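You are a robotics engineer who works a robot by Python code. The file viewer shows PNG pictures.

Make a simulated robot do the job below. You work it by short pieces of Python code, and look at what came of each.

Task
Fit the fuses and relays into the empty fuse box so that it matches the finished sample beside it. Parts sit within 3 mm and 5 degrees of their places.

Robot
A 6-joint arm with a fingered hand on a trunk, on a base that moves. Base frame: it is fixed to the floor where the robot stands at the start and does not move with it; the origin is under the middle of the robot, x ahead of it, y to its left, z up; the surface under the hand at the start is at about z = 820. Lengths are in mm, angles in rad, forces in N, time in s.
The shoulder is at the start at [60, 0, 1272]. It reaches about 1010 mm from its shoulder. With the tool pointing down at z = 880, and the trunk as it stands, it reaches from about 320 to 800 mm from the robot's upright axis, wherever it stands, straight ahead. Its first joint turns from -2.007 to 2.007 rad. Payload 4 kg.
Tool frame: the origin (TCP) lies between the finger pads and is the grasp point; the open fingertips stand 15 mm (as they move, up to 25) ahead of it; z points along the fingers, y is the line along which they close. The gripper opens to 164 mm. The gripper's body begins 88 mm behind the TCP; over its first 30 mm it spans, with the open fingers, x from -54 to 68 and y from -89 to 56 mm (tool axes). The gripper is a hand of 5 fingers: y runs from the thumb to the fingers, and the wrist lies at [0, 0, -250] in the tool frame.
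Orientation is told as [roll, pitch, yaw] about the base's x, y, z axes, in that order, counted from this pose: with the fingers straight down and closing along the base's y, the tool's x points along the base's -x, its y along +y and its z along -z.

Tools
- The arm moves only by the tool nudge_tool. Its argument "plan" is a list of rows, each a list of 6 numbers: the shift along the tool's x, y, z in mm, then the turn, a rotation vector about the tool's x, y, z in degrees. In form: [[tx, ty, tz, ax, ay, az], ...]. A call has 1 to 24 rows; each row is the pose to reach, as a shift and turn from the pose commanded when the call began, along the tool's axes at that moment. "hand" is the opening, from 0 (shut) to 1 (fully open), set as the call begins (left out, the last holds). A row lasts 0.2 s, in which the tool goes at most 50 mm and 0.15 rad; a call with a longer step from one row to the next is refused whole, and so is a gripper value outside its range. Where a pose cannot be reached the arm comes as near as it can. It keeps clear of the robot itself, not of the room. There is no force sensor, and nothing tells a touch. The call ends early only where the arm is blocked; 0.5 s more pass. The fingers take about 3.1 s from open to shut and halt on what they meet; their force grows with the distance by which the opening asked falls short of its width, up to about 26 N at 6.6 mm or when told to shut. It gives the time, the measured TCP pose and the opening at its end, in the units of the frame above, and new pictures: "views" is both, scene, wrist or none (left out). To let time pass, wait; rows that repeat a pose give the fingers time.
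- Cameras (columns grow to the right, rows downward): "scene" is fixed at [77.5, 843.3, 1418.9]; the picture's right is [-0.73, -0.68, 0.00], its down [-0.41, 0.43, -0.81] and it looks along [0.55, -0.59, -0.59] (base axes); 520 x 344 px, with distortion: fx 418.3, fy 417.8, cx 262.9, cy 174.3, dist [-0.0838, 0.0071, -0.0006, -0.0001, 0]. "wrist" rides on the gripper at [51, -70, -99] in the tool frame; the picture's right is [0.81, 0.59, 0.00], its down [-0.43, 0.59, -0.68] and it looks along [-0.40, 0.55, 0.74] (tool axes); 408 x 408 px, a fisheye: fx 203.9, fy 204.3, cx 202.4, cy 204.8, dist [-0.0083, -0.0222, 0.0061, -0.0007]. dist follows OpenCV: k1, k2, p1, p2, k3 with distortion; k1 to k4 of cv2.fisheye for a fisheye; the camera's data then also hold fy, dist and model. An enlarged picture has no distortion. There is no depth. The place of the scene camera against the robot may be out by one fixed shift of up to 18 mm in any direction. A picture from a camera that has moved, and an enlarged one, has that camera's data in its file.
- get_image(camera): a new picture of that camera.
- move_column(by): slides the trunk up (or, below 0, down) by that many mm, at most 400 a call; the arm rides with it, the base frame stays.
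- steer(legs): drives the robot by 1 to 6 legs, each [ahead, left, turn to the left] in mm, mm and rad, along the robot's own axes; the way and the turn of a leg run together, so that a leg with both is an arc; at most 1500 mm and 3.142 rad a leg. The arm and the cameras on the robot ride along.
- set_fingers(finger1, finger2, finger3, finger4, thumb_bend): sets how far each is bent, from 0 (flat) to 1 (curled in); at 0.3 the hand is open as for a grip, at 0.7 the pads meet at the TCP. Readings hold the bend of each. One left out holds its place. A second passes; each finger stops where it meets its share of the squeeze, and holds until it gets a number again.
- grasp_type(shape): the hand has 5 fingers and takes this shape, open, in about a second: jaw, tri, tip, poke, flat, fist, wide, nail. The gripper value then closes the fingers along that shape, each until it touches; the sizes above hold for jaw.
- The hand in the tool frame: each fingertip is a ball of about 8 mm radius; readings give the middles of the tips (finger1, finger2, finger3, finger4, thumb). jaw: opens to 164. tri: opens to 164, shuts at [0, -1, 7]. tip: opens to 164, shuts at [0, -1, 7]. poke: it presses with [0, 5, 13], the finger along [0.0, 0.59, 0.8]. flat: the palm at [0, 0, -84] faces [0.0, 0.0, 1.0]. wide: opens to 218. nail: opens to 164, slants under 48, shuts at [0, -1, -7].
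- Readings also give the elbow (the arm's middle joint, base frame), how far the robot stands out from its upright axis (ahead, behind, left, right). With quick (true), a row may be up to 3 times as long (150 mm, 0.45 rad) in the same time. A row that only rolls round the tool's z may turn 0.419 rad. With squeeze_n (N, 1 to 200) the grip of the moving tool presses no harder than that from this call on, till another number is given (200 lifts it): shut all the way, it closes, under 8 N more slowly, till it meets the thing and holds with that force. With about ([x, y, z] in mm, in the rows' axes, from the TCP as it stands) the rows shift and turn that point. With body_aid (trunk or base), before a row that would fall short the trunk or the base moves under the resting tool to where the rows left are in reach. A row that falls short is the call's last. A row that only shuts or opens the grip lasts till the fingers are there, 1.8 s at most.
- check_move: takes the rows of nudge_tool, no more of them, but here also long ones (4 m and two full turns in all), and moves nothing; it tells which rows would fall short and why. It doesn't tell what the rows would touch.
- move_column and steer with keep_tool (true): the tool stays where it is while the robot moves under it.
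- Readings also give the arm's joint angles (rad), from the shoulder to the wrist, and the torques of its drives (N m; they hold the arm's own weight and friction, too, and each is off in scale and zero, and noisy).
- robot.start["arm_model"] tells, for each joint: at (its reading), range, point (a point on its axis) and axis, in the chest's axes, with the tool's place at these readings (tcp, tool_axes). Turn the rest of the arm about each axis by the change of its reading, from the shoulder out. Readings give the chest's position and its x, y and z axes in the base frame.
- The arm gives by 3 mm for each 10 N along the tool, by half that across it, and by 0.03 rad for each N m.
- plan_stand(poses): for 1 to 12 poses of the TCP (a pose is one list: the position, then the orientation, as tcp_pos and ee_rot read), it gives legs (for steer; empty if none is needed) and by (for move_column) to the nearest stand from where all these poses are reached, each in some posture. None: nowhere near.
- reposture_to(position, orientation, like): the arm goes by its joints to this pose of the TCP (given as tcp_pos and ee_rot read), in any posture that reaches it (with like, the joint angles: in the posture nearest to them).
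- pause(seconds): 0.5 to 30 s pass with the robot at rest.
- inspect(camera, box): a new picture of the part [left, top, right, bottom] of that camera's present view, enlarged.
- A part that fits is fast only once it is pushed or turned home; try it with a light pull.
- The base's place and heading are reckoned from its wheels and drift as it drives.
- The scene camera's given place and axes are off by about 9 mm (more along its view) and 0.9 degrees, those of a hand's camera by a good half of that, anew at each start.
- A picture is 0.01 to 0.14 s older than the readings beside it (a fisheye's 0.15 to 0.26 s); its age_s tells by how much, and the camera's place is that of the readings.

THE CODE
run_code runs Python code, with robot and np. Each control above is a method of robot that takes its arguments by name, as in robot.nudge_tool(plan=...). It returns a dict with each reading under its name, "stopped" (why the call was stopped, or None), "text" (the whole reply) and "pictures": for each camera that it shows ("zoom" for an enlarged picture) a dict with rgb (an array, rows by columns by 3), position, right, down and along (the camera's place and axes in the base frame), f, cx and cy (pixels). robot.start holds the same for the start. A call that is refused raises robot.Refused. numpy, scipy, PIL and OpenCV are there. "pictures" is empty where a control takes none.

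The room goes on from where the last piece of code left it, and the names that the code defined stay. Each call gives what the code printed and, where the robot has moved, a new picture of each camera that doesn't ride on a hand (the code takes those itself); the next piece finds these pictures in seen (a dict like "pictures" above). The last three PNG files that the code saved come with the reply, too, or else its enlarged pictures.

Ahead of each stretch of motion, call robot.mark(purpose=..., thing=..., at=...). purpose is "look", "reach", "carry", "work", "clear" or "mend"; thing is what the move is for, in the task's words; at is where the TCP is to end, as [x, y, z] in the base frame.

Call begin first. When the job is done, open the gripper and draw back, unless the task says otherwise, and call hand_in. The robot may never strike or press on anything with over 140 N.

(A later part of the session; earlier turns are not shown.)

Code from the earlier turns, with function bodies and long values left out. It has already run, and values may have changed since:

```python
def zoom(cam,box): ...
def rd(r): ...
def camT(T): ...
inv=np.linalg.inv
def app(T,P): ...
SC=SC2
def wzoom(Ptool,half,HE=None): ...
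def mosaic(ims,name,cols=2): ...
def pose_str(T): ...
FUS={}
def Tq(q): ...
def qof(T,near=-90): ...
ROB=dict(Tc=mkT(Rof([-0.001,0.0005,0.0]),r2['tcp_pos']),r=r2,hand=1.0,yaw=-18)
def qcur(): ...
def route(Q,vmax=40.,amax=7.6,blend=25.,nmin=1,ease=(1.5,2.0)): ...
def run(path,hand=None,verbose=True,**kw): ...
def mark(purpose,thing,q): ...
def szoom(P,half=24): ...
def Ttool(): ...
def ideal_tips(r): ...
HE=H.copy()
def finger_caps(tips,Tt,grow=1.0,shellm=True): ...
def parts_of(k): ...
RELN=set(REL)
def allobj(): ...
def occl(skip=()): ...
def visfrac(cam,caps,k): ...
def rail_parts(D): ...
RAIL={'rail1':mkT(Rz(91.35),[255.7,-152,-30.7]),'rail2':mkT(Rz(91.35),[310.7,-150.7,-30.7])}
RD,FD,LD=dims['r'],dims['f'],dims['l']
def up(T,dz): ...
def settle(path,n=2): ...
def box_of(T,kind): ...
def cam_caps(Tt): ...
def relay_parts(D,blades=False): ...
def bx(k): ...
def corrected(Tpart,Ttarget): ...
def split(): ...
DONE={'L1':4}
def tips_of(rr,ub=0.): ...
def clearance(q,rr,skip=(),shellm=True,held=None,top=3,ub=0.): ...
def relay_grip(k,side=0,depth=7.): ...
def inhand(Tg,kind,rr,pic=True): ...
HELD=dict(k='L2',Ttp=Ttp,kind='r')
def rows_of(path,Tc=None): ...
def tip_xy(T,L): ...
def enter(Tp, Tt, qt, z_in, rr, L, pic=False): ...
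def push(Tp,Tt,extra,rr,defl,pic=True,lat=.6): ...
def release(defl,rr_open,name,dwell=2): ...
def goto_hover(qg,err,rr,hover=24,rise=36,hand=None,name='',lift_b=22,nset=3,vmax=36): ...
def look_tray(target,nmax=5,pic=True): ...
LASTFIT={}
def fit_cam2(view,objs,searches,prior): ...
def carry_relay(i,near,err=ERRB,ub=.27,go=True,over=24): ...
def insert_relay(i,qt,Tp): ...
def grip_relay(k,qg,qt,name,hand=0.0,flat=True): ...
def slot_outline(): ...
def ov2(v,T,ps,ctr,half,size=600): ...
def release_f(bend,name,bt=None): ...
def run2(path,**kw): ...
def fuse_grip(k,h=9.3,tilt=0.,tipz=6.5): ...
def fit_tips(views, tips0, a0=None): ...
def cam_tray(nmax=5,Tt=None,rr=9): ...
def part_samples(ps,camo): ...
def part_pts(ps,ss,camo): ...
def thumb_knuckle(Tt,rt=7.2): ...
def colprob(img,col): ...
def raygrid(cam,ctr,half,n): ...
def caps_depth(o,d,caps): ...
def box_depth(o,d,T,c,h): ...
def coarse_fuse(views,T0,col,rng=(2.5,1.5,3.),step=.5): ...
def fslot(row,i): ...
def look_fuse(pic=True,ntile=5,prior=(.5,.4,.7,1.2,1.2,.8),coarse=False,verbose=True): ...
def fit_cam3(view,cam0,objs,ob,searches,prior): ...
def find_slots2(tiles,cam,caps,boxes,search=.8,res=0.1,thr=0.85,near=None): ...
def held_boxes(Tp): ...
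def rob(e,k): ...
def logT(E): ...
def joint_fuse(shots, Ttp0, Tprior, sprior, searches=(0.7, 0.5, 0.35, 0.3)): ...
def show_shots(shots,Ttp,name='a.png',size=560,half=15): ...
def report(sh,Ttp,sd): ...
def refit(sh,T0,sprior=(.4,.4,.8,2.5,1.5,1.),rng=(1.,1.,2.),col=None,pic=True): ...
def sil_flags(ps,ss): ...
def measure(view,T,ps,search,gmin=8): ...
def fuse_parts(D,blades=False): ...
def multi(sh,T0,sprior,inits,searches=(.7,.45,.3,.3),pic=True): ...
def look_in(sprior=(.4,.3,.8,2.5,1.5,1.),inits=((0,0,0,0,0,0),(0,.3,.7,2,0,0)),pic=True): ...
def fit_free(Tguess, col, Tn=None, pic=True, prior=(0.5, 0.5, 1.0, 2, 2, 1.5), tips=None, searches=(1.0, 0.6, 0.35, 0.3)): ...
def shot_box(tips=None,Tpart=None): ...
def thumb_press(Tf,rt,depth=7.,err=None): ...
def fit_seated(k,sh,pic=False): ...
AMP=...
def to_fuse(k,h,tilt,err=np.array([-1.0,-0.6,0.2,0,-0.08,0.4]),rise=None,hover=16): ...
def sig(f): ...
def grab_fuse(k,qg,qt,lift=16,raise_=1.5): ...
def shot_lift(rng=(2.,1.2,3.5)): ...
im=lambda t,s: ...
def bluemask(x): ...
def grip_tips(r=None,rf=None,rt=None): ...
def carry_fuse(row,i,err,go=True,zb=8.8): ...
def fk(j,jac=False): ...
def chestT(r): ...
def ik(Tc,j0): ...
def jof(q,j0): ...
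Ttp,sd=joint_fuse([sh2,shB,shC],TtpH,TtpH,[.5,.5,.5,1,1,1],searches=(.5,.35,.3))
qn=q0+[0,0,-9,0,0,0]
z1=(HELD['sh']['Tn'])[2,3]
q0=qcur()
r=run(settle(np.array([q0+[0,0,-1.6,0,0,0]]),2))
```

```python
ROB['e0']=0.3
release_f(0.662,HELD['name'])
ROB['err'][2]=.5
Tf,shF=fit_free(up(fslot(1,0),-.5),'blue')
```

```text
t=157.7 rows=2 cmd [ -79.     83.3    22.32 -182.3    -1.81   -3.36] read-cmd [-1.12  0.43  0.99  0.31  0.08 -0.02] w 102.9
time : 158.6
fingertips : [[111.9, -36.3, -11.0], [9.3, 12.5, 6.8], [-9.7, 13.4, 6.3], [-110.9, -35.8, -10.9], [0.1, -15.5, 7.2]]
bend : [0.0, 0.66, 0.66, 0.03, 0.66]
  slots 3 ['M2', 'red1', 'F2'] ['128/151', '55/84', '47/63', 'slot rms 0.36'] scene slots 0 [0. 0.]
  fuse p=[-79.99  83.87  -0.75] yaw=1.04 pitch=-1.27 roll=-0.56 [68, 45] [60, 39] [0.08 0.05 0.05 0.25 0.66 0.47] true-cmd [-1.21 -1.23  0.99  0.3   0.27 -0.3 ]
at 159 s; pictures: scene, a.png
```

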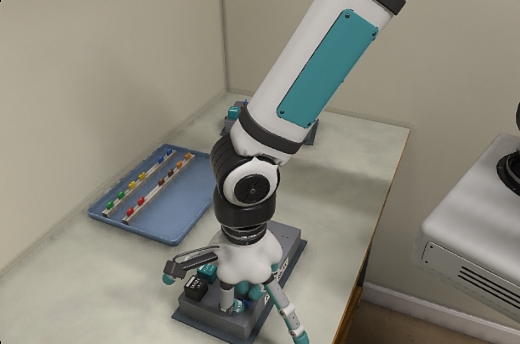

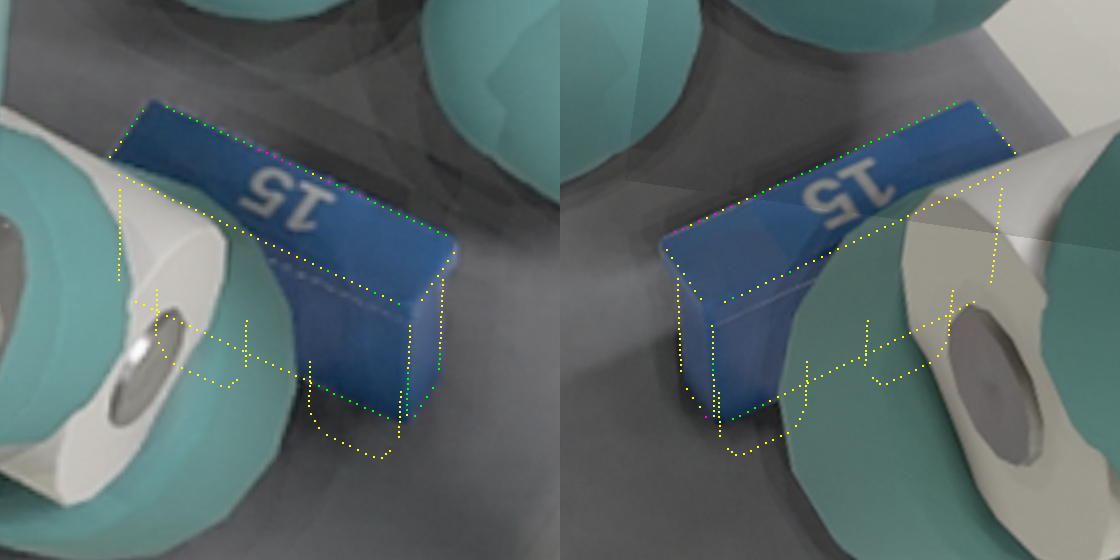

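```python
LOG=[]
def finish(k,row,i,Tf):
    DONE[k]=(row,i); FUS[k]=Tf.copy(); HELD.clear()
    q0=qcur(); a=q0.copy(); a[2]=52; mark('clear',AMP[k[:-1]],a); run(route([q0,a],vmax=18,ease=(1,1)))
finish('blue3',1,0,Tf)
ERRT=np.array([-1.2,-0.5,0.3,0,-0.1,0.45])
qg,qt=to_fuse('yellow2',10.8,4.,err=ERRT); LOG.append(('hoverT',qcur(),ROB['err'].copy()))
```

```text
t=159.7 rows=3 cmd [ -79.     83.3    52.   -182.3    -1.81   -3.36] read-cmd [-1.33 -1.18  0.51  0.25  0.2   0.03] w 100.2
18 [(9.9, 'yellow2'), (9.9, 'yellow2')] every row is in reach
t=164.0 rows=18 cmd [ 312.08 -112.45    3.13  -88.57    0.2    -4.45] read-cmd [-2.57  0.12 -1.06  0.02 -0.16  0.32] w 16.6
   [[112.7, -36.2, -10.1], [9.3, 12.5, 6.8], [-9.7, 13.4, 6.3], [-110.1, -36.4, -10.2], [0.1, -15.5, 7.2]] [-0.387, 1.381, 0.0, 0.466, -0.003, 1.222, 0.051] [36.2, 222.5, 1163.5]
used ['red2', 'red3', 'green1', 'green2', 'brown1'] same 0.9 ['23/68', '44/78', '71/74', '77/88', '32/64', '21/37', '56/143', '56/78']
true-cmd [-0.97 -0.95 -0.19 -0.31 -0.49 -0.33] true-read [ 1.6  -1.07  0.87 -0.33 -0.33 -0.65]
yellow2 moved [ 0.21 -0.22 -0.  ] p=[ 310.5  -113.19  -30.63] yaw=92.17 pitch=0.65 roll=-0.91 [59, 36] [55, 34]
at 164 s; pictures: scene, a.png
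```

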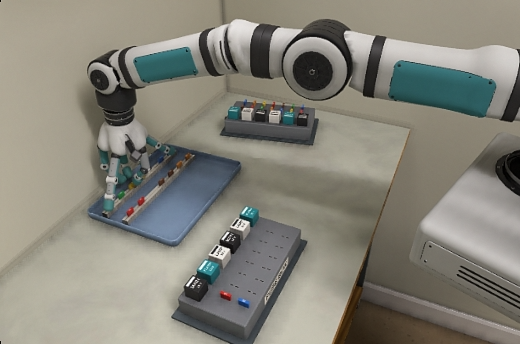

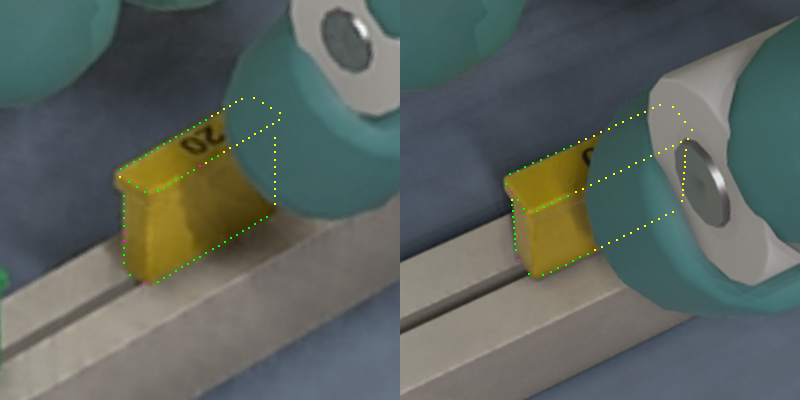

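```python
def inl_frac():
    a=np.array([[int(x) for x in s.split('/')] for s in LASTFIT['s'] if '/' in s]); return a[:,0].sum()/a[:,1].sum(),a[:,0].sum()
def cam_tray2(inits,tips,nmax=5,skip=()):
    Tt=inits[0]; cam=camT(Tt@HE); caps=finger_caps(tips,Tt)
    sc=sorted([(-(lambda f,d:f*(1.5 if k in RELN else 1)/d if f>0.45 and d<300 else 0)(*visfrac(cam,caps,k)),k) for k in allobj() if k not in skip])
    use=[k for s,k in sc if s<0][:nmax]; tiles=[]
    for k in use:
        c=app(allobj()[k],[0,0,12 if k in RELN else 6]); tiles.append(wzoom(app(inv(Tt),c),max(30,204*(25 if k in RELN else 14)/np.linalg.norm(c-cam.o)),HE))
    tiles.append(zoom('wrist',[120,90,320,290]))
    objs=[(allobj()[k],parts_of(k)) for k in use]+[(RAIL[k],rail_parts(LD)) for k in RAIL]; res=[]
    for T0 in inits:
        c2=fit_cam2(dict(cam=camT(T0@HE),tiles=tiles,fmax=1224,caps=finger_caps(tips,T0)),objs,searches=(1.6,.9,.5),prior=(.3,1.3)); Tn=c2.T()@inv(HE)
        fr,n=inl_frac(); res.append((n,fr,Tn,list(LASTFIT['s'])))
        if fr>.88: break
    res.sort(key=lambda x:-x[0]); n,fr,Tn,s=res[0]; ROB['err']=qof(Tn,ROB['yaw'])-qcur()
    print('  ',use,s,'%.2f'%fr,len(res),'true-cmd',np.round(ROB['err'],2)); ROB['fr']=fr; return Tn
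Tn=cam_tray2([Tq(qcur()+ERRT),Ttool(),Tq(qcur()+.5*ERRT+.5*(qof(Ttool(),ROB['yaw'])-qcur()))],ideal_tips(ROB['r']))
```

```text
   ['red2', 'red3', 'green1', 'green2', 'brown1'] ['58/72', '65/79', '64/74', '82/88', '60/89', '223/223', '79/79'] 0.90 1 true-cmd [ 0.01 -1.1  -0.95 -0.02 -0.16  0.57]
at 164 s; pictures: 722_zoom.png, 723_zoom.png, 724_zoom.png
```

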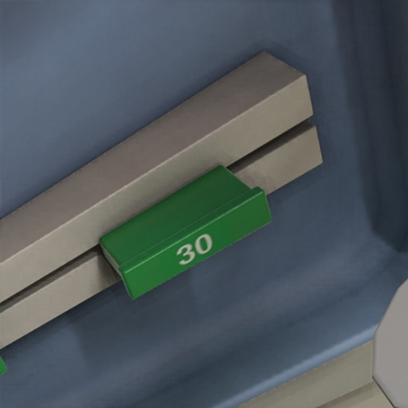

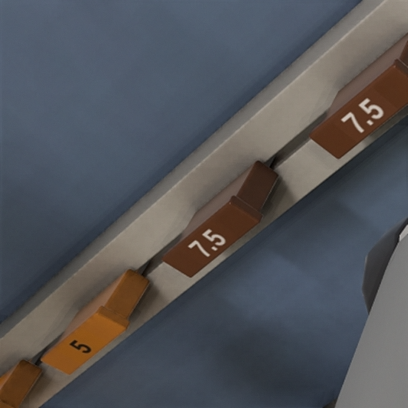

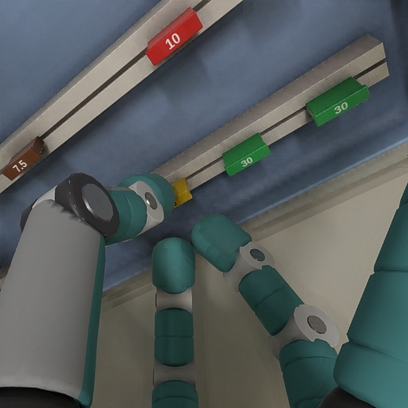

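```python
def inits_tray(e=None):
    e=ROB['err'] if e is None else e; er=qof(Ttool(),ROB['yaw'])-qcur()
    return [Tq(qcur()+e),Tq(qcur()+.5*(e+ERRT)),Ttool(),Tq(qcur()+ERRT)]
LOG[-1]=('hoverT',qcur(),ROB['err'].copy())
def descend(k,qg,w=.6):
    e=w*ROB['err']+(1-w)*ERRT; qc=qg-e; qc[3:]=qcur()[3:]; mark('reach',AMP[k[:-1]],qg)
    run(settle(route([qcur(),qc],vmax=9,ease=(1,2)),1))
    Tn=cam_tray2(inits_tray(e),ideal_tips(ROB['r'])); LOG.append(('gripT',qcur(),ROB['err'].copy()))
    d=qof(Tn,ROB['yaw'])-qg; print('  off the planned grip',np.round(d,2)); return d
d=descend('yellow2',qg)
```

```text
t=165.3 rows=5 cmd [ 311.36 -112.09  -12.12  -88.57    0.2    -4.45] read-cmd [-1.6   0.84 -0.31  0.02 -0.16  0.32] w 16.6
   ['red2', 'red3', 'green1', 'green2', 'brown1'] ['72/73', '76/86', '64/75', '83/89', '79/89', '182/182', '81/81'] 0.94 1 true-cmd [-1.12 -0.26  0.83  0.01 -0.08  0.61]
  off the planned grip [-0.64  0.6   1.28  0.01  0.02  0.16]
at 165 s; pictures: scene, 729_zoom.png, 730_zoom.png, 731_zoom.png
```

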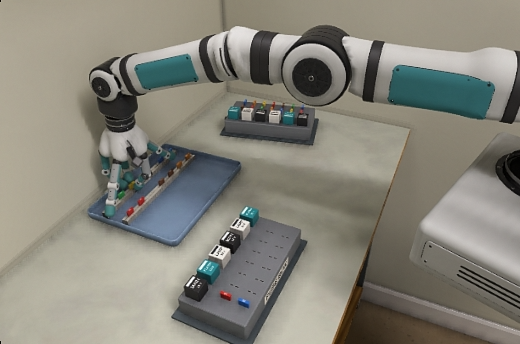

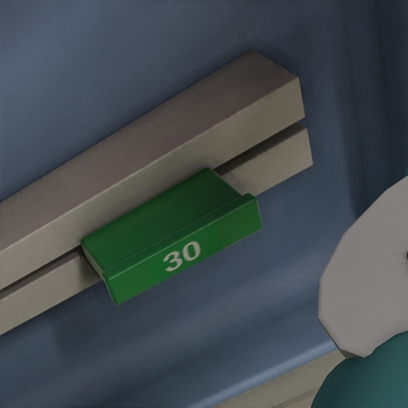

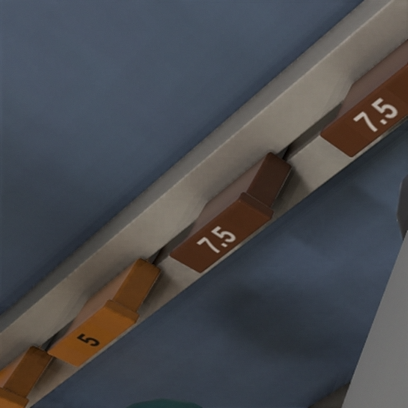

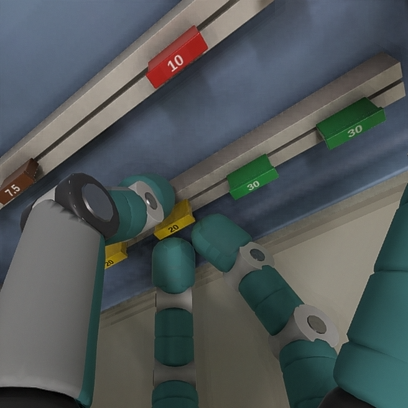

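```python
ERRG=np.array([-1.15,-0.3,0.8,0,-0.1,0.55])
def grab_fuse(k,qg,lift=16,dq=None):
    if dq is not None: run([qcur()+np.r_[dq,0,0,0]])
    qc=qcur(); r=run([qc],hand=0.0); print('  ',r['fingertips'][1:3],r['fingertips'][4],r['bend'])
    r=robot.set_fingers(finger1=0,finger4=0); ROB['r']=rd(r); print('  ',r['fingertips'][1:3],r['fingertips'][4],r['bend'],'read-cmd',np.round(qof(Ttool(),ROB['yaw'])-qc,2))
    ft=np.array(r['fingertips']); sep=ft[1:3,1].mean()-ft[4,1]
    HELD.clear(); HELD.update(k=k,Ttp=inv(Tq(qg))@FUS[k],kind='f',name=AMP[k[:-1]],T0=FUS[k].copy(),qg=qg.copy(),sep=sep); del FUS[k]
    mark('carry',HELD['name'],qg+[0,0,lift,0,0,0])
    r=run(settle(route([qc,qc+[0,0,lift,0,0,0]],vmax=8,ease=(1.5,1.5)),2)); print('  ',r['fingertips'][1:3],r['fingertips'][4],r['bend'])
def shot_lift():
    tips=grip_tips(ROB['r']); e=ERRG.copy(); e[2]=.3; Tn=cam_tray2(inits_tray(e),tips); LOG.append(('liftT',qcur(),ROB['err'].copy()))
    Tp=Tn@HELD['Ttp']; caps=finger_caps(tips,Tn,.35)+thumb_knuckle(Tn,-tips[4,1])
    vw=dict(cam=camT(Tn@HE),tiles=[wzoom([4,0,14],24,HE)],fmax=1224,caps=caps,boxes=occl())
    vs=dict(cam=SC,tiles=[szoom(app(Tp,[0,0,3]),14)],caps=caps+cam_caps(Tn),boxes=occl())
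    return dict(Tn=Tn,vw=vw,vs=vs,ob=[],objs=[],T0=Tn,s0=[.2,.2,.2,.06,.06,.06],tips=tips)
def fit_lift(sh):
    Tp=sh['Tn']@HELD['Ttp']; Tc_=coarse_fuse([sh['vs'],sh['vw']],Tp,HELD['k'][:-1],rng=(2.,1.5,5.)); print('  coarse',pose_str(Tp),pose_str(Tc_))
    T0=inv(sh['Tn'])@Tc_
    return multi(sh,T0,[1.5,1.5,2,3,3,3],((0,0,0,0,0,0),(0,0,0,4,0,0),(0,0,0,-4,0,0),(0,0,-1.5,0,0,0),(0,0,1.5,0,0,0)),searches=(1.,.7,.45,.3,.3))
grab_fuse('yellow2',qg,dq=[.5,-.5,-1.25])
shL=shot_lift(); Tp=fit_lift(shL)
```

```text
t=165.8 rows=1 cmd [ 311.86 -112.59  -13.37  -88.57    0.2    -4.45] read-cmd [-1.17 -0.33 -1.36  0.02 -0.16  0.32] w 16.6
t=166.9 rows=1 cmd [ 311.86 -112.59  -13.37  -88.57    0.2    -4.45] read-cmd [-1.39 -0.36 -1.46  0.02 -0.16  0.32] w 3.3
   [[5.3, 7.4, 5.2], [-5.9, 6.7, 6.0]] [0.2, -6.3, 5.0] [0.09, 0.7, 0.7, 0.08, 0.69]
   [[5.3, 7.4, 5.2], [-5.9, 6.7, 6.0]] [0.2, -6.3, 5.0] [0.1, 0.7, 0.7, 0.09, 0.69] read-cmd [-1.3  -0.39 -1.06  0.02 -0.16  0.32]
t=169.2 rows=6 cmd [ 311.86 -112.59    2.63  -88.57    0.2    -4.45] read-cmd [-2.    0.05  0.54  0.02 -0.16  0.32] w 96.6
   [[5.3, 7.4, 5.2], [-5.4, 6.6, 6.4]] [0.2, -6.3, 5.0] [0.09, 0.7, 0.7, 0.09, 0.69]
   ['red2', 'red3', 'green1', 'green2', 'brown2'] ['69/72', '68/78', '71/74', '87/88', '76/89', '182/182', '90/90'] 0.96 1 true-cmd [-0.89 -0.28  1.34 -0.08 -0.16  0.6 ]
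  coarse p=[ 310.32 -112.91  -14.09] yaw=91.35 pitch=0.05 roll=0.16 p=[ 311.71 -113.87  -10.44] yaw=91.35 pitch=0.05 roll=0.16
  tries [(np.float64(50.4), [310.64, -113.15, -9.82]), (np.float64(50.3), [310.64, -113.15, -9.82]), (np.float64(46.3), [310.55, -113.06, -9.74]), (np.float64(42.0), [310.22, -113.3, -9.89]), (np.float64(38.3), [310.71, -113.25, -9.85])]
  in hand p=[  0.03  -0.8  -13.53] yaw=-177.44 pitch=-1.03 roll=4.71 [0.19 0.37 0.42 0.31 0.25 0.56] 53/54 39/41
  part p=[ 310.64 -113.15   -9.82] yaw=93.97 pitch=-0.80 roll=0.87 tips [[310.21, -108.33, -16.25], [310.86, -117.81, -16.39]] true-cmd [-1.33 -0.52  1.1  -0.08 -0.16  0.61]
at 169 s; pictures: scene, a.png
```

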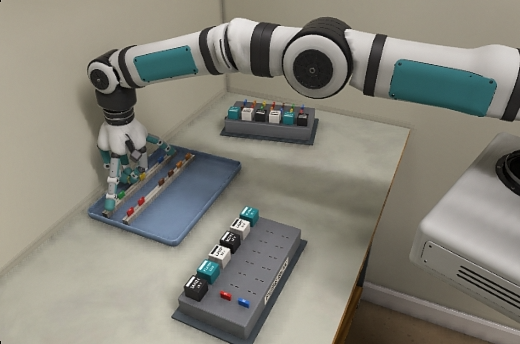

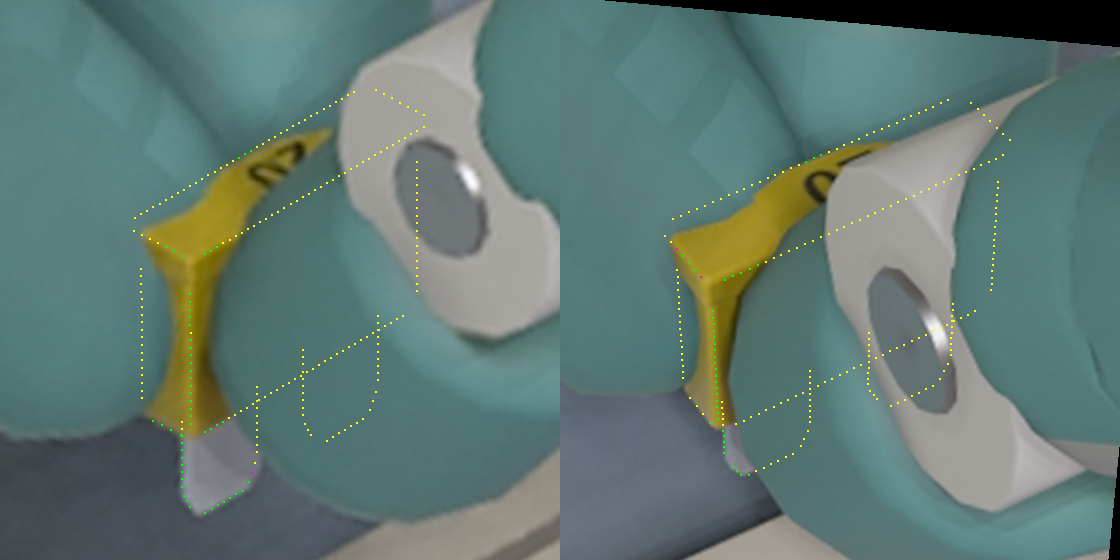

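```python
def hover_fit(shs,prior=(1,1,1,2.5,2.5,2.5)):
    sh=shot_box(); Ttp=HELD['Ttp']
    Ttp,sd=joint_fuse(shs+[sh],Ttp,Ttp,list(prior),searches=(1.,.7,.5,.35,.3)); Tp=report(sh,Ttp,sd); print('  others',[s['inl'] for s in shs]); HELD['Ttp']=Ttp; HELD['sh']=sh
    LOG.append(('box',qcur(),ROB['err'].copy())); return Tp,sh
shL=HELD['sh']
carry_fuse(0,1,np.array([-1.8,-0.9,0.4,0,0,0.1]))
Tp,shB=hover_fit([shL]); show_shots([shL,shB],HELD['Ttp'])
```

```text
19 [(5.1, 'red1'), (7.4, 'red1'), (12.7, 'F2')] seated [(-4.3, 'box'), (-3.0, 'red1'), (6.5, 'L2')]
t=173.7 rows=19 cmd [ -45.96   57.21   21.95 -182.6    -4.71    0.93] read-cmd [-0.72 -1.98  1.07  0.22  0.09  0.01] w 96.6
[0.09, 0.7, 0.7, 0.09, 0.69] [[107.6, -34.3, -5.7], [5.3, 7.4, 5.2], [-5.4, 6.6, 6.4], [-109.2, -35.9, -8.1], [0.2, -6.3, 5.0]]
  slots 5 ['M2', 'red1', 'F2', 'L2'] ['86/154', '62/88', '96/125', '96/114', 'slot rms 0.26'] scene slots 3 [-0.02  0.08]
  in hand p=[ -0.61  -2.07 -11.8 ] yaw=-178.93 pitch=-0.88 roll=4.24 [0.03 0.07 0.08 0.21 0.16 0.3 ] 29/32 42/59
  part p=[-48.84  57.17  11.78] yaw=-1.23 pitch=-0.08 roll=-0.38 tips [[-44.08, 57.02, 5.29], [-53.58, 57.22, 5.28]] true-cmd [-3.38 -1.13  1.77  0.27  0.1  -0.03]
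  others ['59/63 47/53']
at 174 s; pictures: scene, a.png
```

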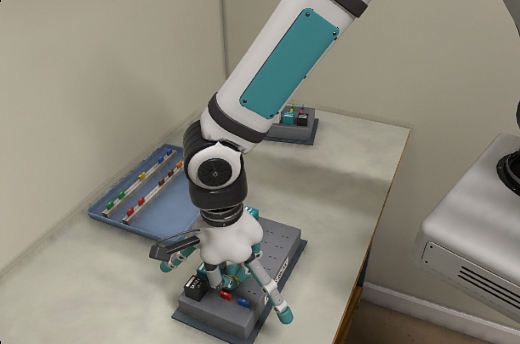

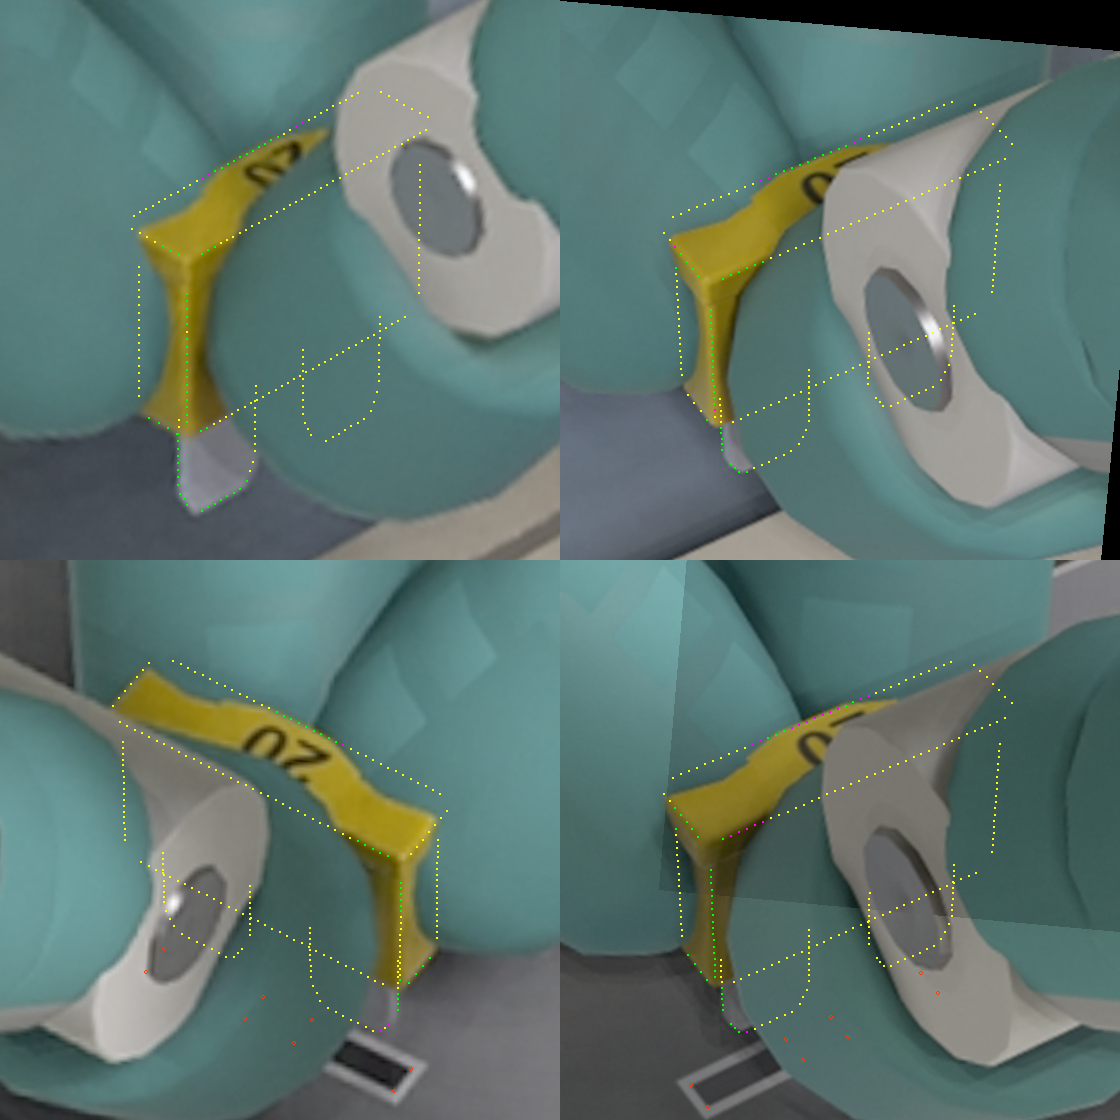

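```python
LOG.pop()
Tp,shB=hover_fit([shL]); show_shots([shB],HELD['Ttp'],half=15,size=640)
print(clearance(qof(up(fslot(0,1),3.6)@inv(HELD['Ttp']),-180),8.5,ub=.09),clearance(qof(up(fslot(0,1),3.6)@inv(HELD['Ttp']),-180),8.5,ub=.09,shellm=False))
```

```text
slots 4 ['M2', 'red1', 'F2', 'L2'] ['97/154', '60/88', '100/125', '95/114', 'slot rms 0.24'] scene slots 3 [-0.01 -0.02]
  in hand p=[ -0.61  -2.08 -11.78] yaw=-178.97 pitch=-0.85 roll=4.25 [0.04 0.07 0.08 0.21 0.16 0.3 ] 29/33 43/59
  part p=[-48.84  57.2   11.83] yaw=-1.25 pitch=-0.04 roll=-0.36 tips [[-44.09, 57.06, 5.34], [-53.59, 57.27, 5.33]] true-cmd [-3.39 -1.11  1.8   0.28  0.11 -0.02]
  others ['59/63 47/53']
[(-1.9, 'box'), (0.1, 'red1'), (7.3, 'L2')] [(-0.1, 'box'), (4.1, 'red1'), (7.3, 'L2')]
at 174 s; pictures: a.png
```

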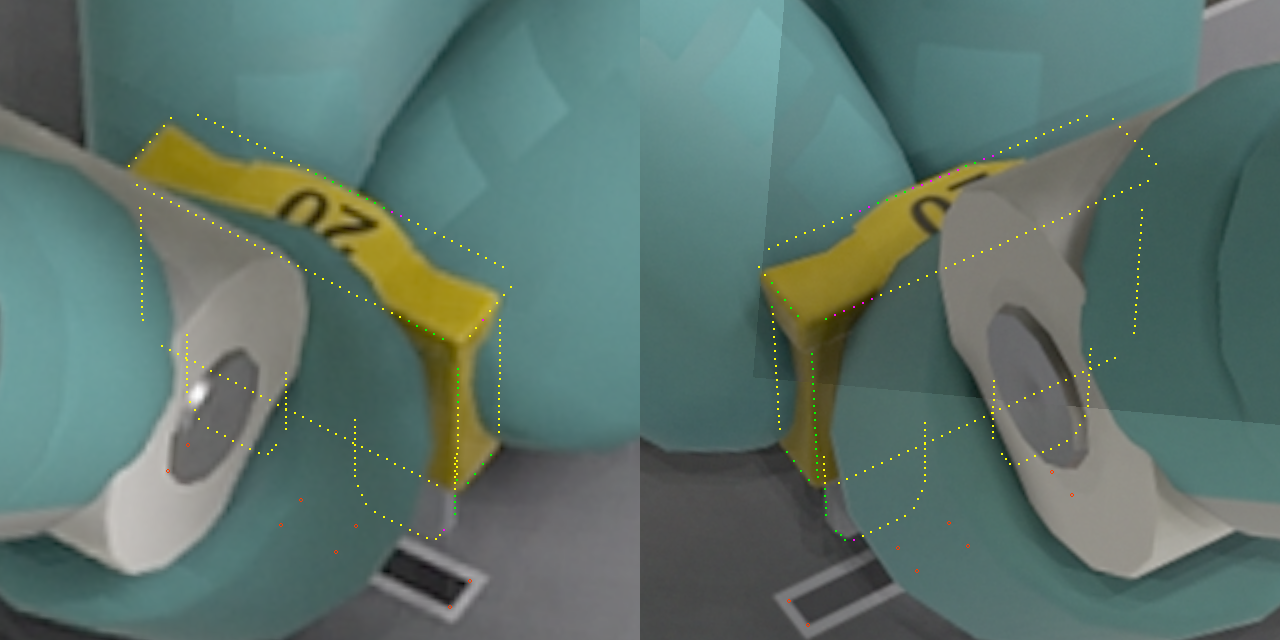

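```python
def aim(Tp,TF,ztip,epred=None,tol=(.5,1.2)):
    # commanded pose that puts the middle between the blade tips over the slot
    Tn=Tp@inv(HELD['Ttp']); qt=qof(Tn,ROB['yaw']); qw=qof(TF@inv(HELD['Ttp']),ROB['yaw']); do=qw[3:]-qt[3:]
    do[0]*=abs(do[0])>tol[0]; do[1:]*=abs(do[1:])>tol[1]; q1=qt.copy(); q1[3:]+=do
    q1[:3]+=app(TF,[0,0,ztip])-app(Tq(q1)@HELD['Ttp'],[0,0,-6.5])
    e=qt-qcur()
    if epred is not None: e[:3]=epred
    return q1-e
def track(half=12):
    sh=shot_box(); Ttp=HELD['Ttp']
    T2,sd=joint_fuse([sh],Ttp,Ttp,[.05,.05,.08,.15,.15,.15],searches=(.4,.3)); Tp=report(sh,Ttp,sd); HELD['sh']=sh
    LOG.append(('box',qcur(),ROB['err'].copy())); show_shots([sh],Ttp,half=half,size=600); return Tp
TF=fslot(0,1)
qn=aim(Tp,TF,1.1,[-2.1,-1.05,.7]); print(np.round(qn-qcur(),2))
run(settle(route([qcur(),qn],vmax=5,ease=(1,1),nmin=2),3)); ROB['err'][:3]=[-2.1,-1.05,.7]
Tp=track()
```

```text
[-0.39 -1.24 -3.13  1.26  0.    0.  ]
t=174.8 rows=5 cmd [ -46.35   55.97   18.81 -181.34   -4.71    0.93] read-cmd [-1.33 -0.63  0.   -0.    0.02 -0.02] w 96.6
  slots 5 ['M2', 'red1', 'F2', 'L2'] ['91/154', '56/80', '115/124', '96/112', 'slot rms 0.24'] scene slots 3 [-0. -0.]
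  in hand p=[ -0.61  -2.08 -11.78] yaw=-178.97 pitch=-0.85 roll=4.25 [0.03 0.04 0.05 0.13 0.12 0.14] 21/25 48/57
  part p=[-47.53  56.39   8.26] yaw=-0.25 pitch=0.18 roll=-0.34 tips [[-42.8, 56.33, 1.75], [-52.3, 56.37, 1.78]] true-cmd [-1.61 -0.7   1.36  0.03  0.12  0.13]
at 175 s; pictures: scene, a.png
```

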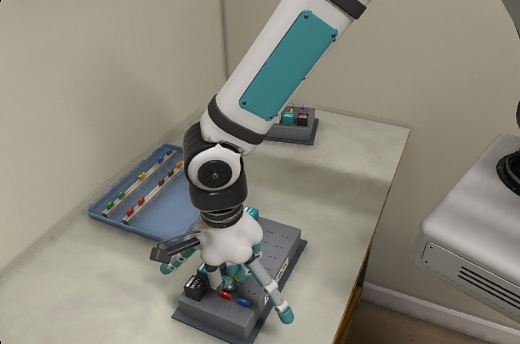

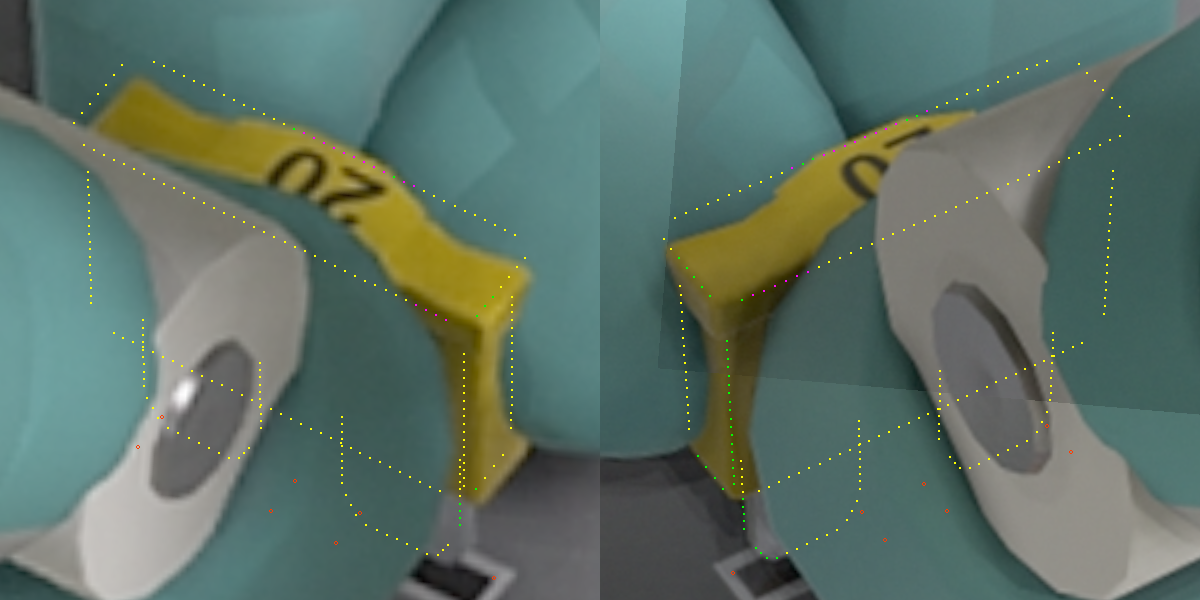

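```python
shC=HELD['sh']; LOG.pop(); shD=shot_box()
print([ (t.get('age_s'),t.get('time')) for t in shD['vw']['tiles'][:1]+shD['vs']['tiles']], list(shD['vs']['tiles'][0].keys()))
print(np.round(qof(shD['Tn'],ROB['yaw'])-qcur(),2))
Ttp=HELD['Ttp']
T2,sd=joint_fuse([shD],Ttp,Ttp,[.5,.5,.8,1,1,1],searches=(1.,.7,.4,.3)); Tp=report(shD,T2,sd); show_shots([shD],T2,half=14,size=600)
```

```text
slots 5 ['M2', 'red1', 'F2', 'L2'] ['82/154', '58/80', '98/124', '102/113', 'slot rms 0.27'] scene slots 3 [-0.02 -0.  ]
[(0.206, None), (0.048, None)] ['position', 'right', 'down', 'along', 'f', 'cx', 'cy', 'age_s', 'rgb']
[-1.56 -0.53  1.42  0.    0.06 -0.01]
  in hand p=[ -0.26  -1.41 -12.73] yaw=-178.72 pitch=-0.61 roll=5.95 [0.04 0.08 0.08 0.31 0.24 0.39] 38/40 42/44
  part p=[-47.84  55.8    7.42] yaw=-0.03 pitch=0.35 roll=1.32 tips [[-43.13, 55.95, 0.9], [-52.63, 55.95, 0.96]] true-cmd [-1.57 -0.54  1.42  0.02  0.08  0.03]
at 175 s; pictures: a.png
```

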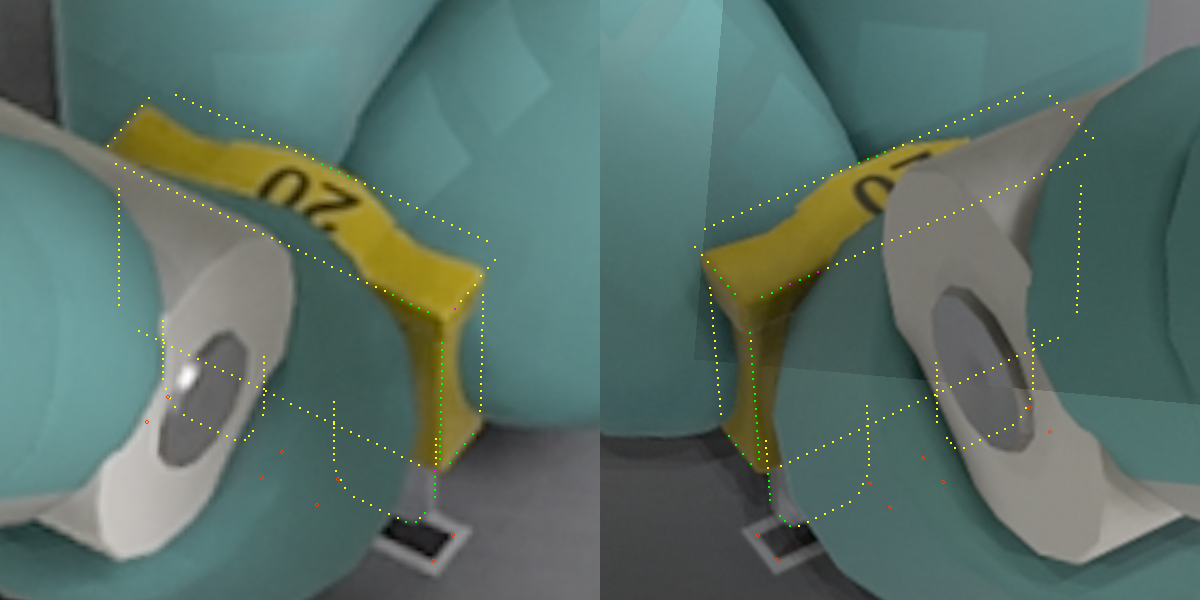

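```python
HELD['Ttp']=T2; HELD['sh']=shD; LOG.append(('box',qcur(),ROB['err'].copy())); ROB['e0']=.9
q0=qcur(); zt=q0[2]+ROB['err'][2]; print(zt)
mark('work',HELD['name'],np.r_[(q0+ROB['err'])[:2],15.6])
dz=15.6-zt-3.0
r=run(settle(np.array([q0+[-.05,.03,dz*s,0,0,0] for s in(.15,.4,.7,.92,1)]),3)); print(r['fingertips'],r['joint torques'])
ROB['err'][2]=.5*(qof(Ttool(),ROB['yaw'])-qcur())[2]+.5*4.4
Tp=look_in(sprior=(.3,.3,.6,1.5,1.5,1),inits=((0,0,0,0,0,0),(0,0,.6,0,0,0)))
```

```text
20.233323207313372
t=176.5 rows=8 cmd [ -46.4    56.     11.18 -181.34   -4.71    0.93] read-cmd [-1.35 -0.53  4.14 -0.01  0.02 -0.08] w 99.6
[[108.9, -36.7, -7.7], [5.6, 5.8, 5.8], [-5.4, 6.6, 6.4], [-109.2, -35.9, -8.1], [0.2, -6.3, 5.0]] [3.17, -19.71, -0.93, -4.43, 0.0, 0.41, -0.16]
  slots 5 ['M2', 'F2', 'red1', 'L2'] ['76/154', '93/122', '42/65', '88/102', 'slot rms 0.29'] scene slots 3 [-0.03  0.02]
  tries [(np.float64(47.0), [-48.14, 56.11, 3.17]), (np.float64(46.1), [-48.15, 56.1, 3.19])]
  in hand p=[ -0.3   -1.57 -12.13] yaw=-178.71 pitch=-0.24 roll=7.19 [0.05 0.1  0.08 0.48 0.28 0.41] 33/36 42/42
  part p=[-48.14  56.11   3.17] yaw=-0.05 pitch=0.60 roll=2.62 tips [[-43.46, 56.4, -3.37], [-52.96, 56.41, -3.27]] true-cmd [-1.89 -0.47  4.21  0.01  0.13 -0.09]
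at 177 s; pictures: scene, a.png
```

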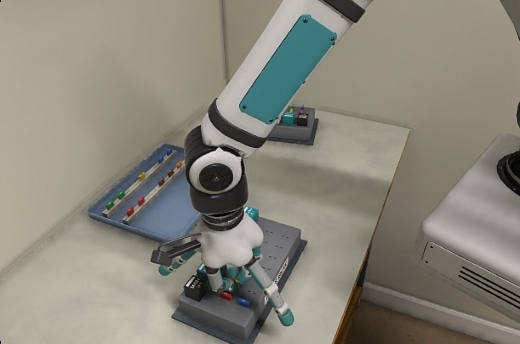

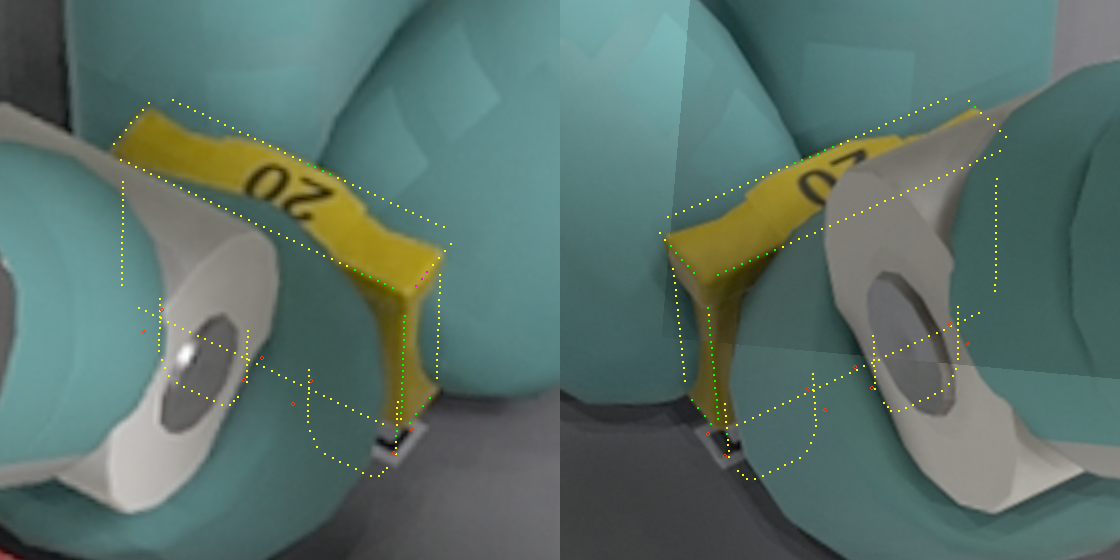

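```python
release_f(0.662,HELD['name'],bt=.680); ROB['err'][2]=1.2
Tf,shF=fit_free(up(fslot(0,1),3.2),'yellow',prior=(.5,.5,1.,4,2,1.5))
Tn=shF['Tn']; print(fit_tips([(wzoom([0,0,4],40,HE),camT(HE)),(szoom(app(Tn,[0,0,4]),24),camT(inv(Tn)@SC.T()))],ideal_tips(ROB['r'])))
```

```text
t=177.1 rows=2 cmd [ -46.4    56.     14.09 -181.34   -4.71    0.93] read-cmd [-1.16 -0.59  1.33  0.05 -0.04 -0.02] w 100.7
time : 178.5
fingertips : [[115.0, -37.9, -15.5], [11.4, 14.4, 5.6], [-10.2, 14.0, 6.9], [-109.2, -35.9, -8.1], [0.2, -6.3, 5.0]]
bend : [0.0, 0.66, 0.66, 0.09, 0.69]
  slots 7 ['M2', 'F2', 'red1', 'L2'] ['78/154', '84/122', '35/65', '83/112', 'slot rms 0.43'] scene slots 3 [-0.05  0.07]
  fuse p=[-47.96  55.22   2.91] yaw=1.75 pitch=0.47 roll=6.01 [78, 82] [62, 74] [0.03 0.06 0.03 0.37 0.18 0.31] true-cmd [-1.49 -0.79  0.75 -0.02 -0.01  0.06]
[[19.9, 7.9, 48.6, [42, 26]], [16.2, 7.3, 50.6, [30, 44]], [8.7, 5.7, 37.9, [29, 33]]]
at 179 s; pictures: scene, a.png
```

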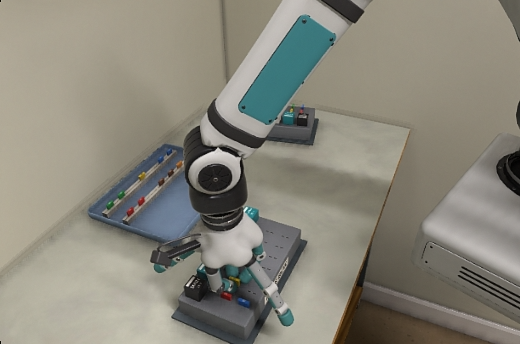

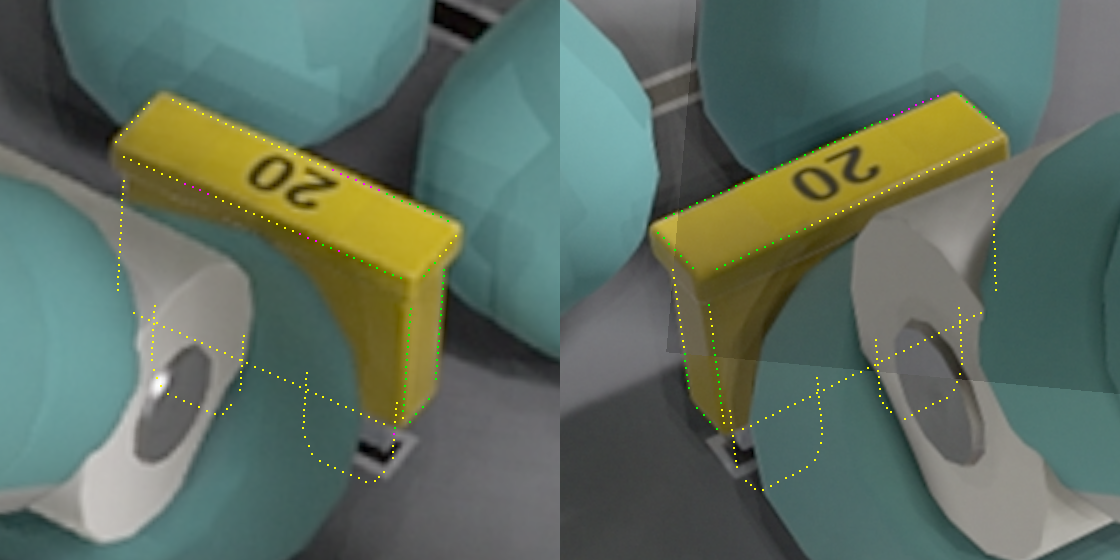

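```python
t1=szoom([-48,68,12],20); t2=wzoom([0,-14,8],45,HE)
mosaic([im(t1,1.6).crop((60,0,760,555)),im(t2,1.5).crop((0,0,612,555))],'a.png')
print(fit_seated('red1',dict(vs=dict(shF['vs'],tiles=[t1]),vw=dict(shF['vw'],tiles=shF['vw']['tiles']+[t2]))) is None)
print(app(Tn,[0,-8.7,5.7]),ROB['r']['joint torques'])
```

```text
red1 p=[-47.6   84.    -0.47] yaw=0.54 pitch=-0.89 roll=-0.23 [127, 113] [127, 102] [0.02 0.02 0.04 0.1  0.22 0.13]
False
[-47.79498948  63.40903152   8.44106787] [2.84, -25.03, -0.23, -7.28, -0.09, 0.43, -0.21]
at 179 s; pictures: a.png
```

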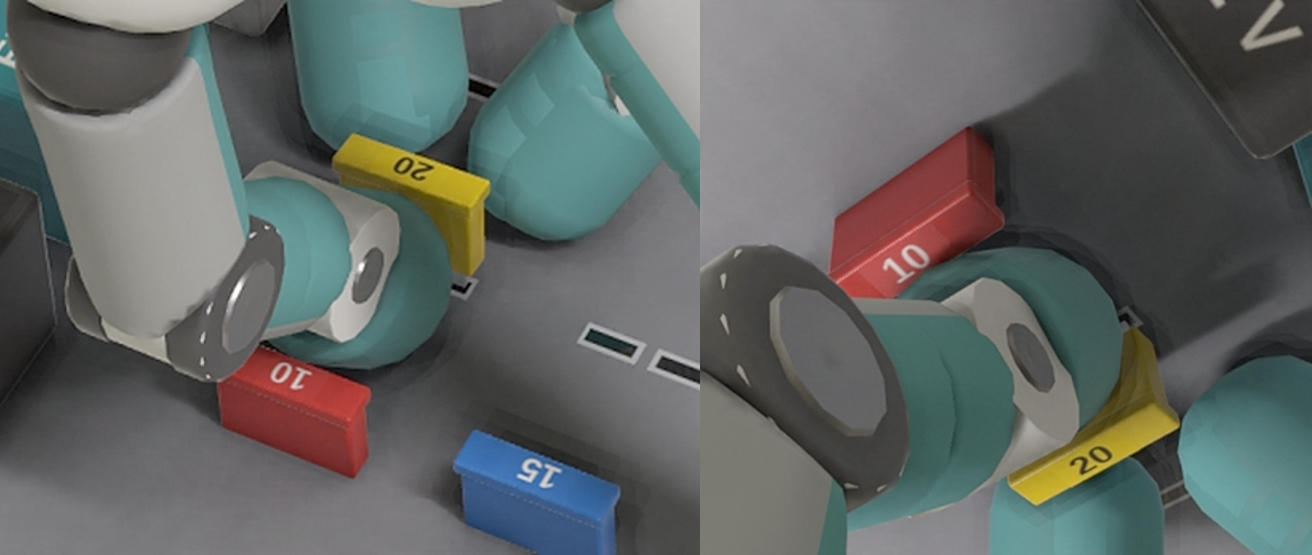

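```python
q0=qcur(); e=ROB['err'].copy(); e[2]=.6
Rm=Tq(q0+e)[:3,:3]; top=np.array([-48,56,15.2]); qo=q0.copy(); qo[:3]=top+[0,0,8+1.8]-Rm@np.array([0,-10.,6.])-e[:3]
W=[q0,q0+[0,2.8,2.2,0,0,0],q0+[0,3.4,6,0,0,0],np.r_[q0[0],q0[1]+3.4,qo[2]+.3,q0[3:]],qo]
path=route(W,vmax=8,blend=[1.5,2,4],ease=(1.5,1.5)); print(np.round(path[:,:3]-q0[:3],1).tolist())
mark('reach',HELD['name'],qo+e); r=run(settle(path,3)); print(r['fingertips'],r['bend'])
ROB['err'][2]=.5
def look_thumb(Tg,col):
    Tf,shF=fit_free(Tg,col,prior=(.5,.5,1.,4,4,2),searches=(1.5,1.,.6,.35,.3)); Tn=shF['Tn']
    ft=fit_tips([(wzoom([0,0,4],40,HE),camT(HE)),(szoom(app(Tn,[0,0,4]),24),camT(inv(Tn)@SC.T()))],ideal_tips(ROB['r'])); print(ft)
    P=app(Tn,[0,-ft[2][0],ft[2][1]]); print('  thumb ball',np.round(P,2),'fuse top',np.round(app(Tf,[0,0,12.27]),2)); return Tf,shF,P
Tf,shF,Pth=look_thumb(up(fslot(0,1),2.9),'yellow')
```

```text
[[0.0, 1.7, 1.3], [0.0, 3.4, 6.9], [0.0, 3.4, 13.3], [-0.1, -0.6, 17.3], [-0.2, -6.5, 17.2], [-0.2, -8.7, 17.1]]
t=180.5 rows=9 cmd [ -46.63   47.32   31.2  -181.34   -4.71    0.93] read-cmd [-2.32  0.55  0.01  0.05 -0.15 -0.02] w 106.3
[[115.0, -37.9, -15.5], [10.1, 13.3, 5.3], [-9.1, 13.4, 7.3], [-109.2, -35.9, -8.1], [0.1, -12.3, 7.2]] [0.0, 0.66, 0.66, 0.09, 0.68]
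  slots 6 ['M2', 'red1', 'F2', 'L2', 'M1'] ['77/132', '58/89', '108/131', '102/119', '69/94', 'slot rms 0.33'] scene slots 6 [-0.03  0.01]
  fuse p=[-48.05  55.76   3.01] yaw=0.28 pitch=2.04 roll=0.12 [67, 69] [65, 66] [0.03 0.03 0.05 0.31 0.23 0.24] true-cmd [-2.05 -0.87  1.16  0.    0.01  0.08]
[[17.0, 7.0, 49.3, [42, 43]], [16.0, 6.2, 50.1, [45, 42]], [12.8, 7.1, 35.7, [29, 32]]]
  thumb ball [-48.52  58.62  24.24] fuse top [-47.61  55.74  15.27]
at 181 s; pictures: scene, a.png
```

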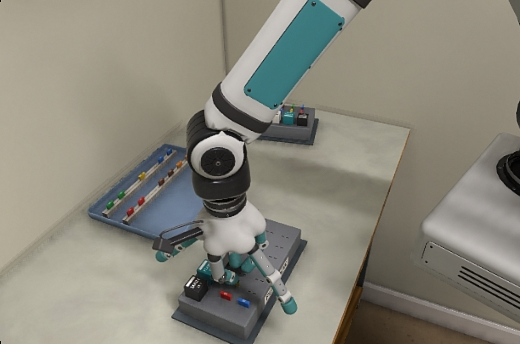

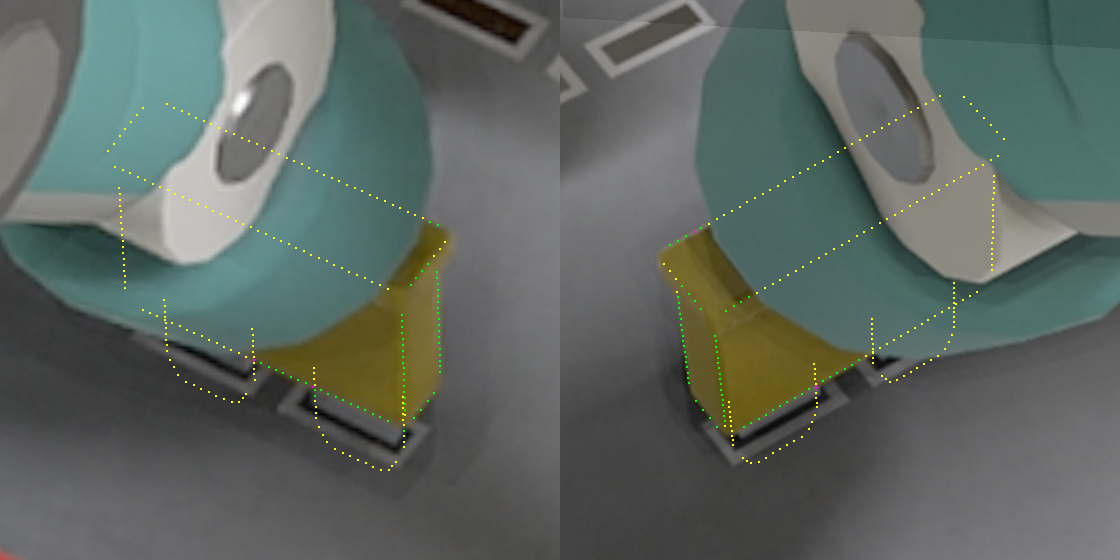

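```python
def press(Tf,Pth,name,depth=7.2):
    top=app(Tf,[0,0,12.27]); q0=qcur(); a=q0.copy(); a[:2]+=top[:2]-Pth[:2]; gap=Pth[2]-8-top[2]; a[2]-=max(0,gap-.7)
    dz=min(gap,.7)+Tf[2,3]+.65+depth; b=a+[0,-1.2,-dz,0,0,0]
    path=[a]+[a+(b-a)*s for s in(.25,.6,.88,1)]
    mark('work',name,b+ROB['err']+[0,0,depth,0,0,0]); r=run(settle(np.array(path),2)); print(r['joint torques'],r['fingertips'][4])
    ROB['err'][2]=.5*(qof(Ttool(),ROB['yaw'])-qcur())[2]+.5*depth; ROB['err'][1]+=1.2
press(Tf,Pth,HELD['name'])
Tf,shF,Pth=look_thumb(up(fslot(0,1),-.7),'yellow')
```

```text
t=182.4 rows=7 cmd [ -45.73   43.24   19.38 -181.34   -4.71    0.93] read-cmd [-0.66 -0.09 10.14 -0.02  0.53 -0.37] w 106.1
[2.63, -9.51, -0.53, -0.78, 0.07, -0.07, -0.09] [0.3, -12.6, 6.0]
  slots 7 ['M2', 'red1', 'F2', 'L2', 'M1'] ['77/125', '55/89', '107/134', '91/92', '72/89', 'slot rms 0.65'] scene slots 6 [-0.01  0.05]
  fuse p=[-47.48  54.77  -1.66] yaw=-7.12 pitch=0.40 roll=-8.38 [46, 25] [44, 17] [0.1  0.07 0.16 0.62 0.46 0.75] true-cmd [-0.95 -0.05 10.36 -0.03  0.59 -0.28]
[[16.4, 7.7, 50.7, [43, 44]], [17.3, 8.6, 49.3, [44, 38]], [14.0, 7.0, 37.7, [33, 4]]]
  thumb ball [-46.43  56.65  21.74] fuse top [-47.18  56.54  10.48]
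at 183 s; pictures: scene, a.png
```

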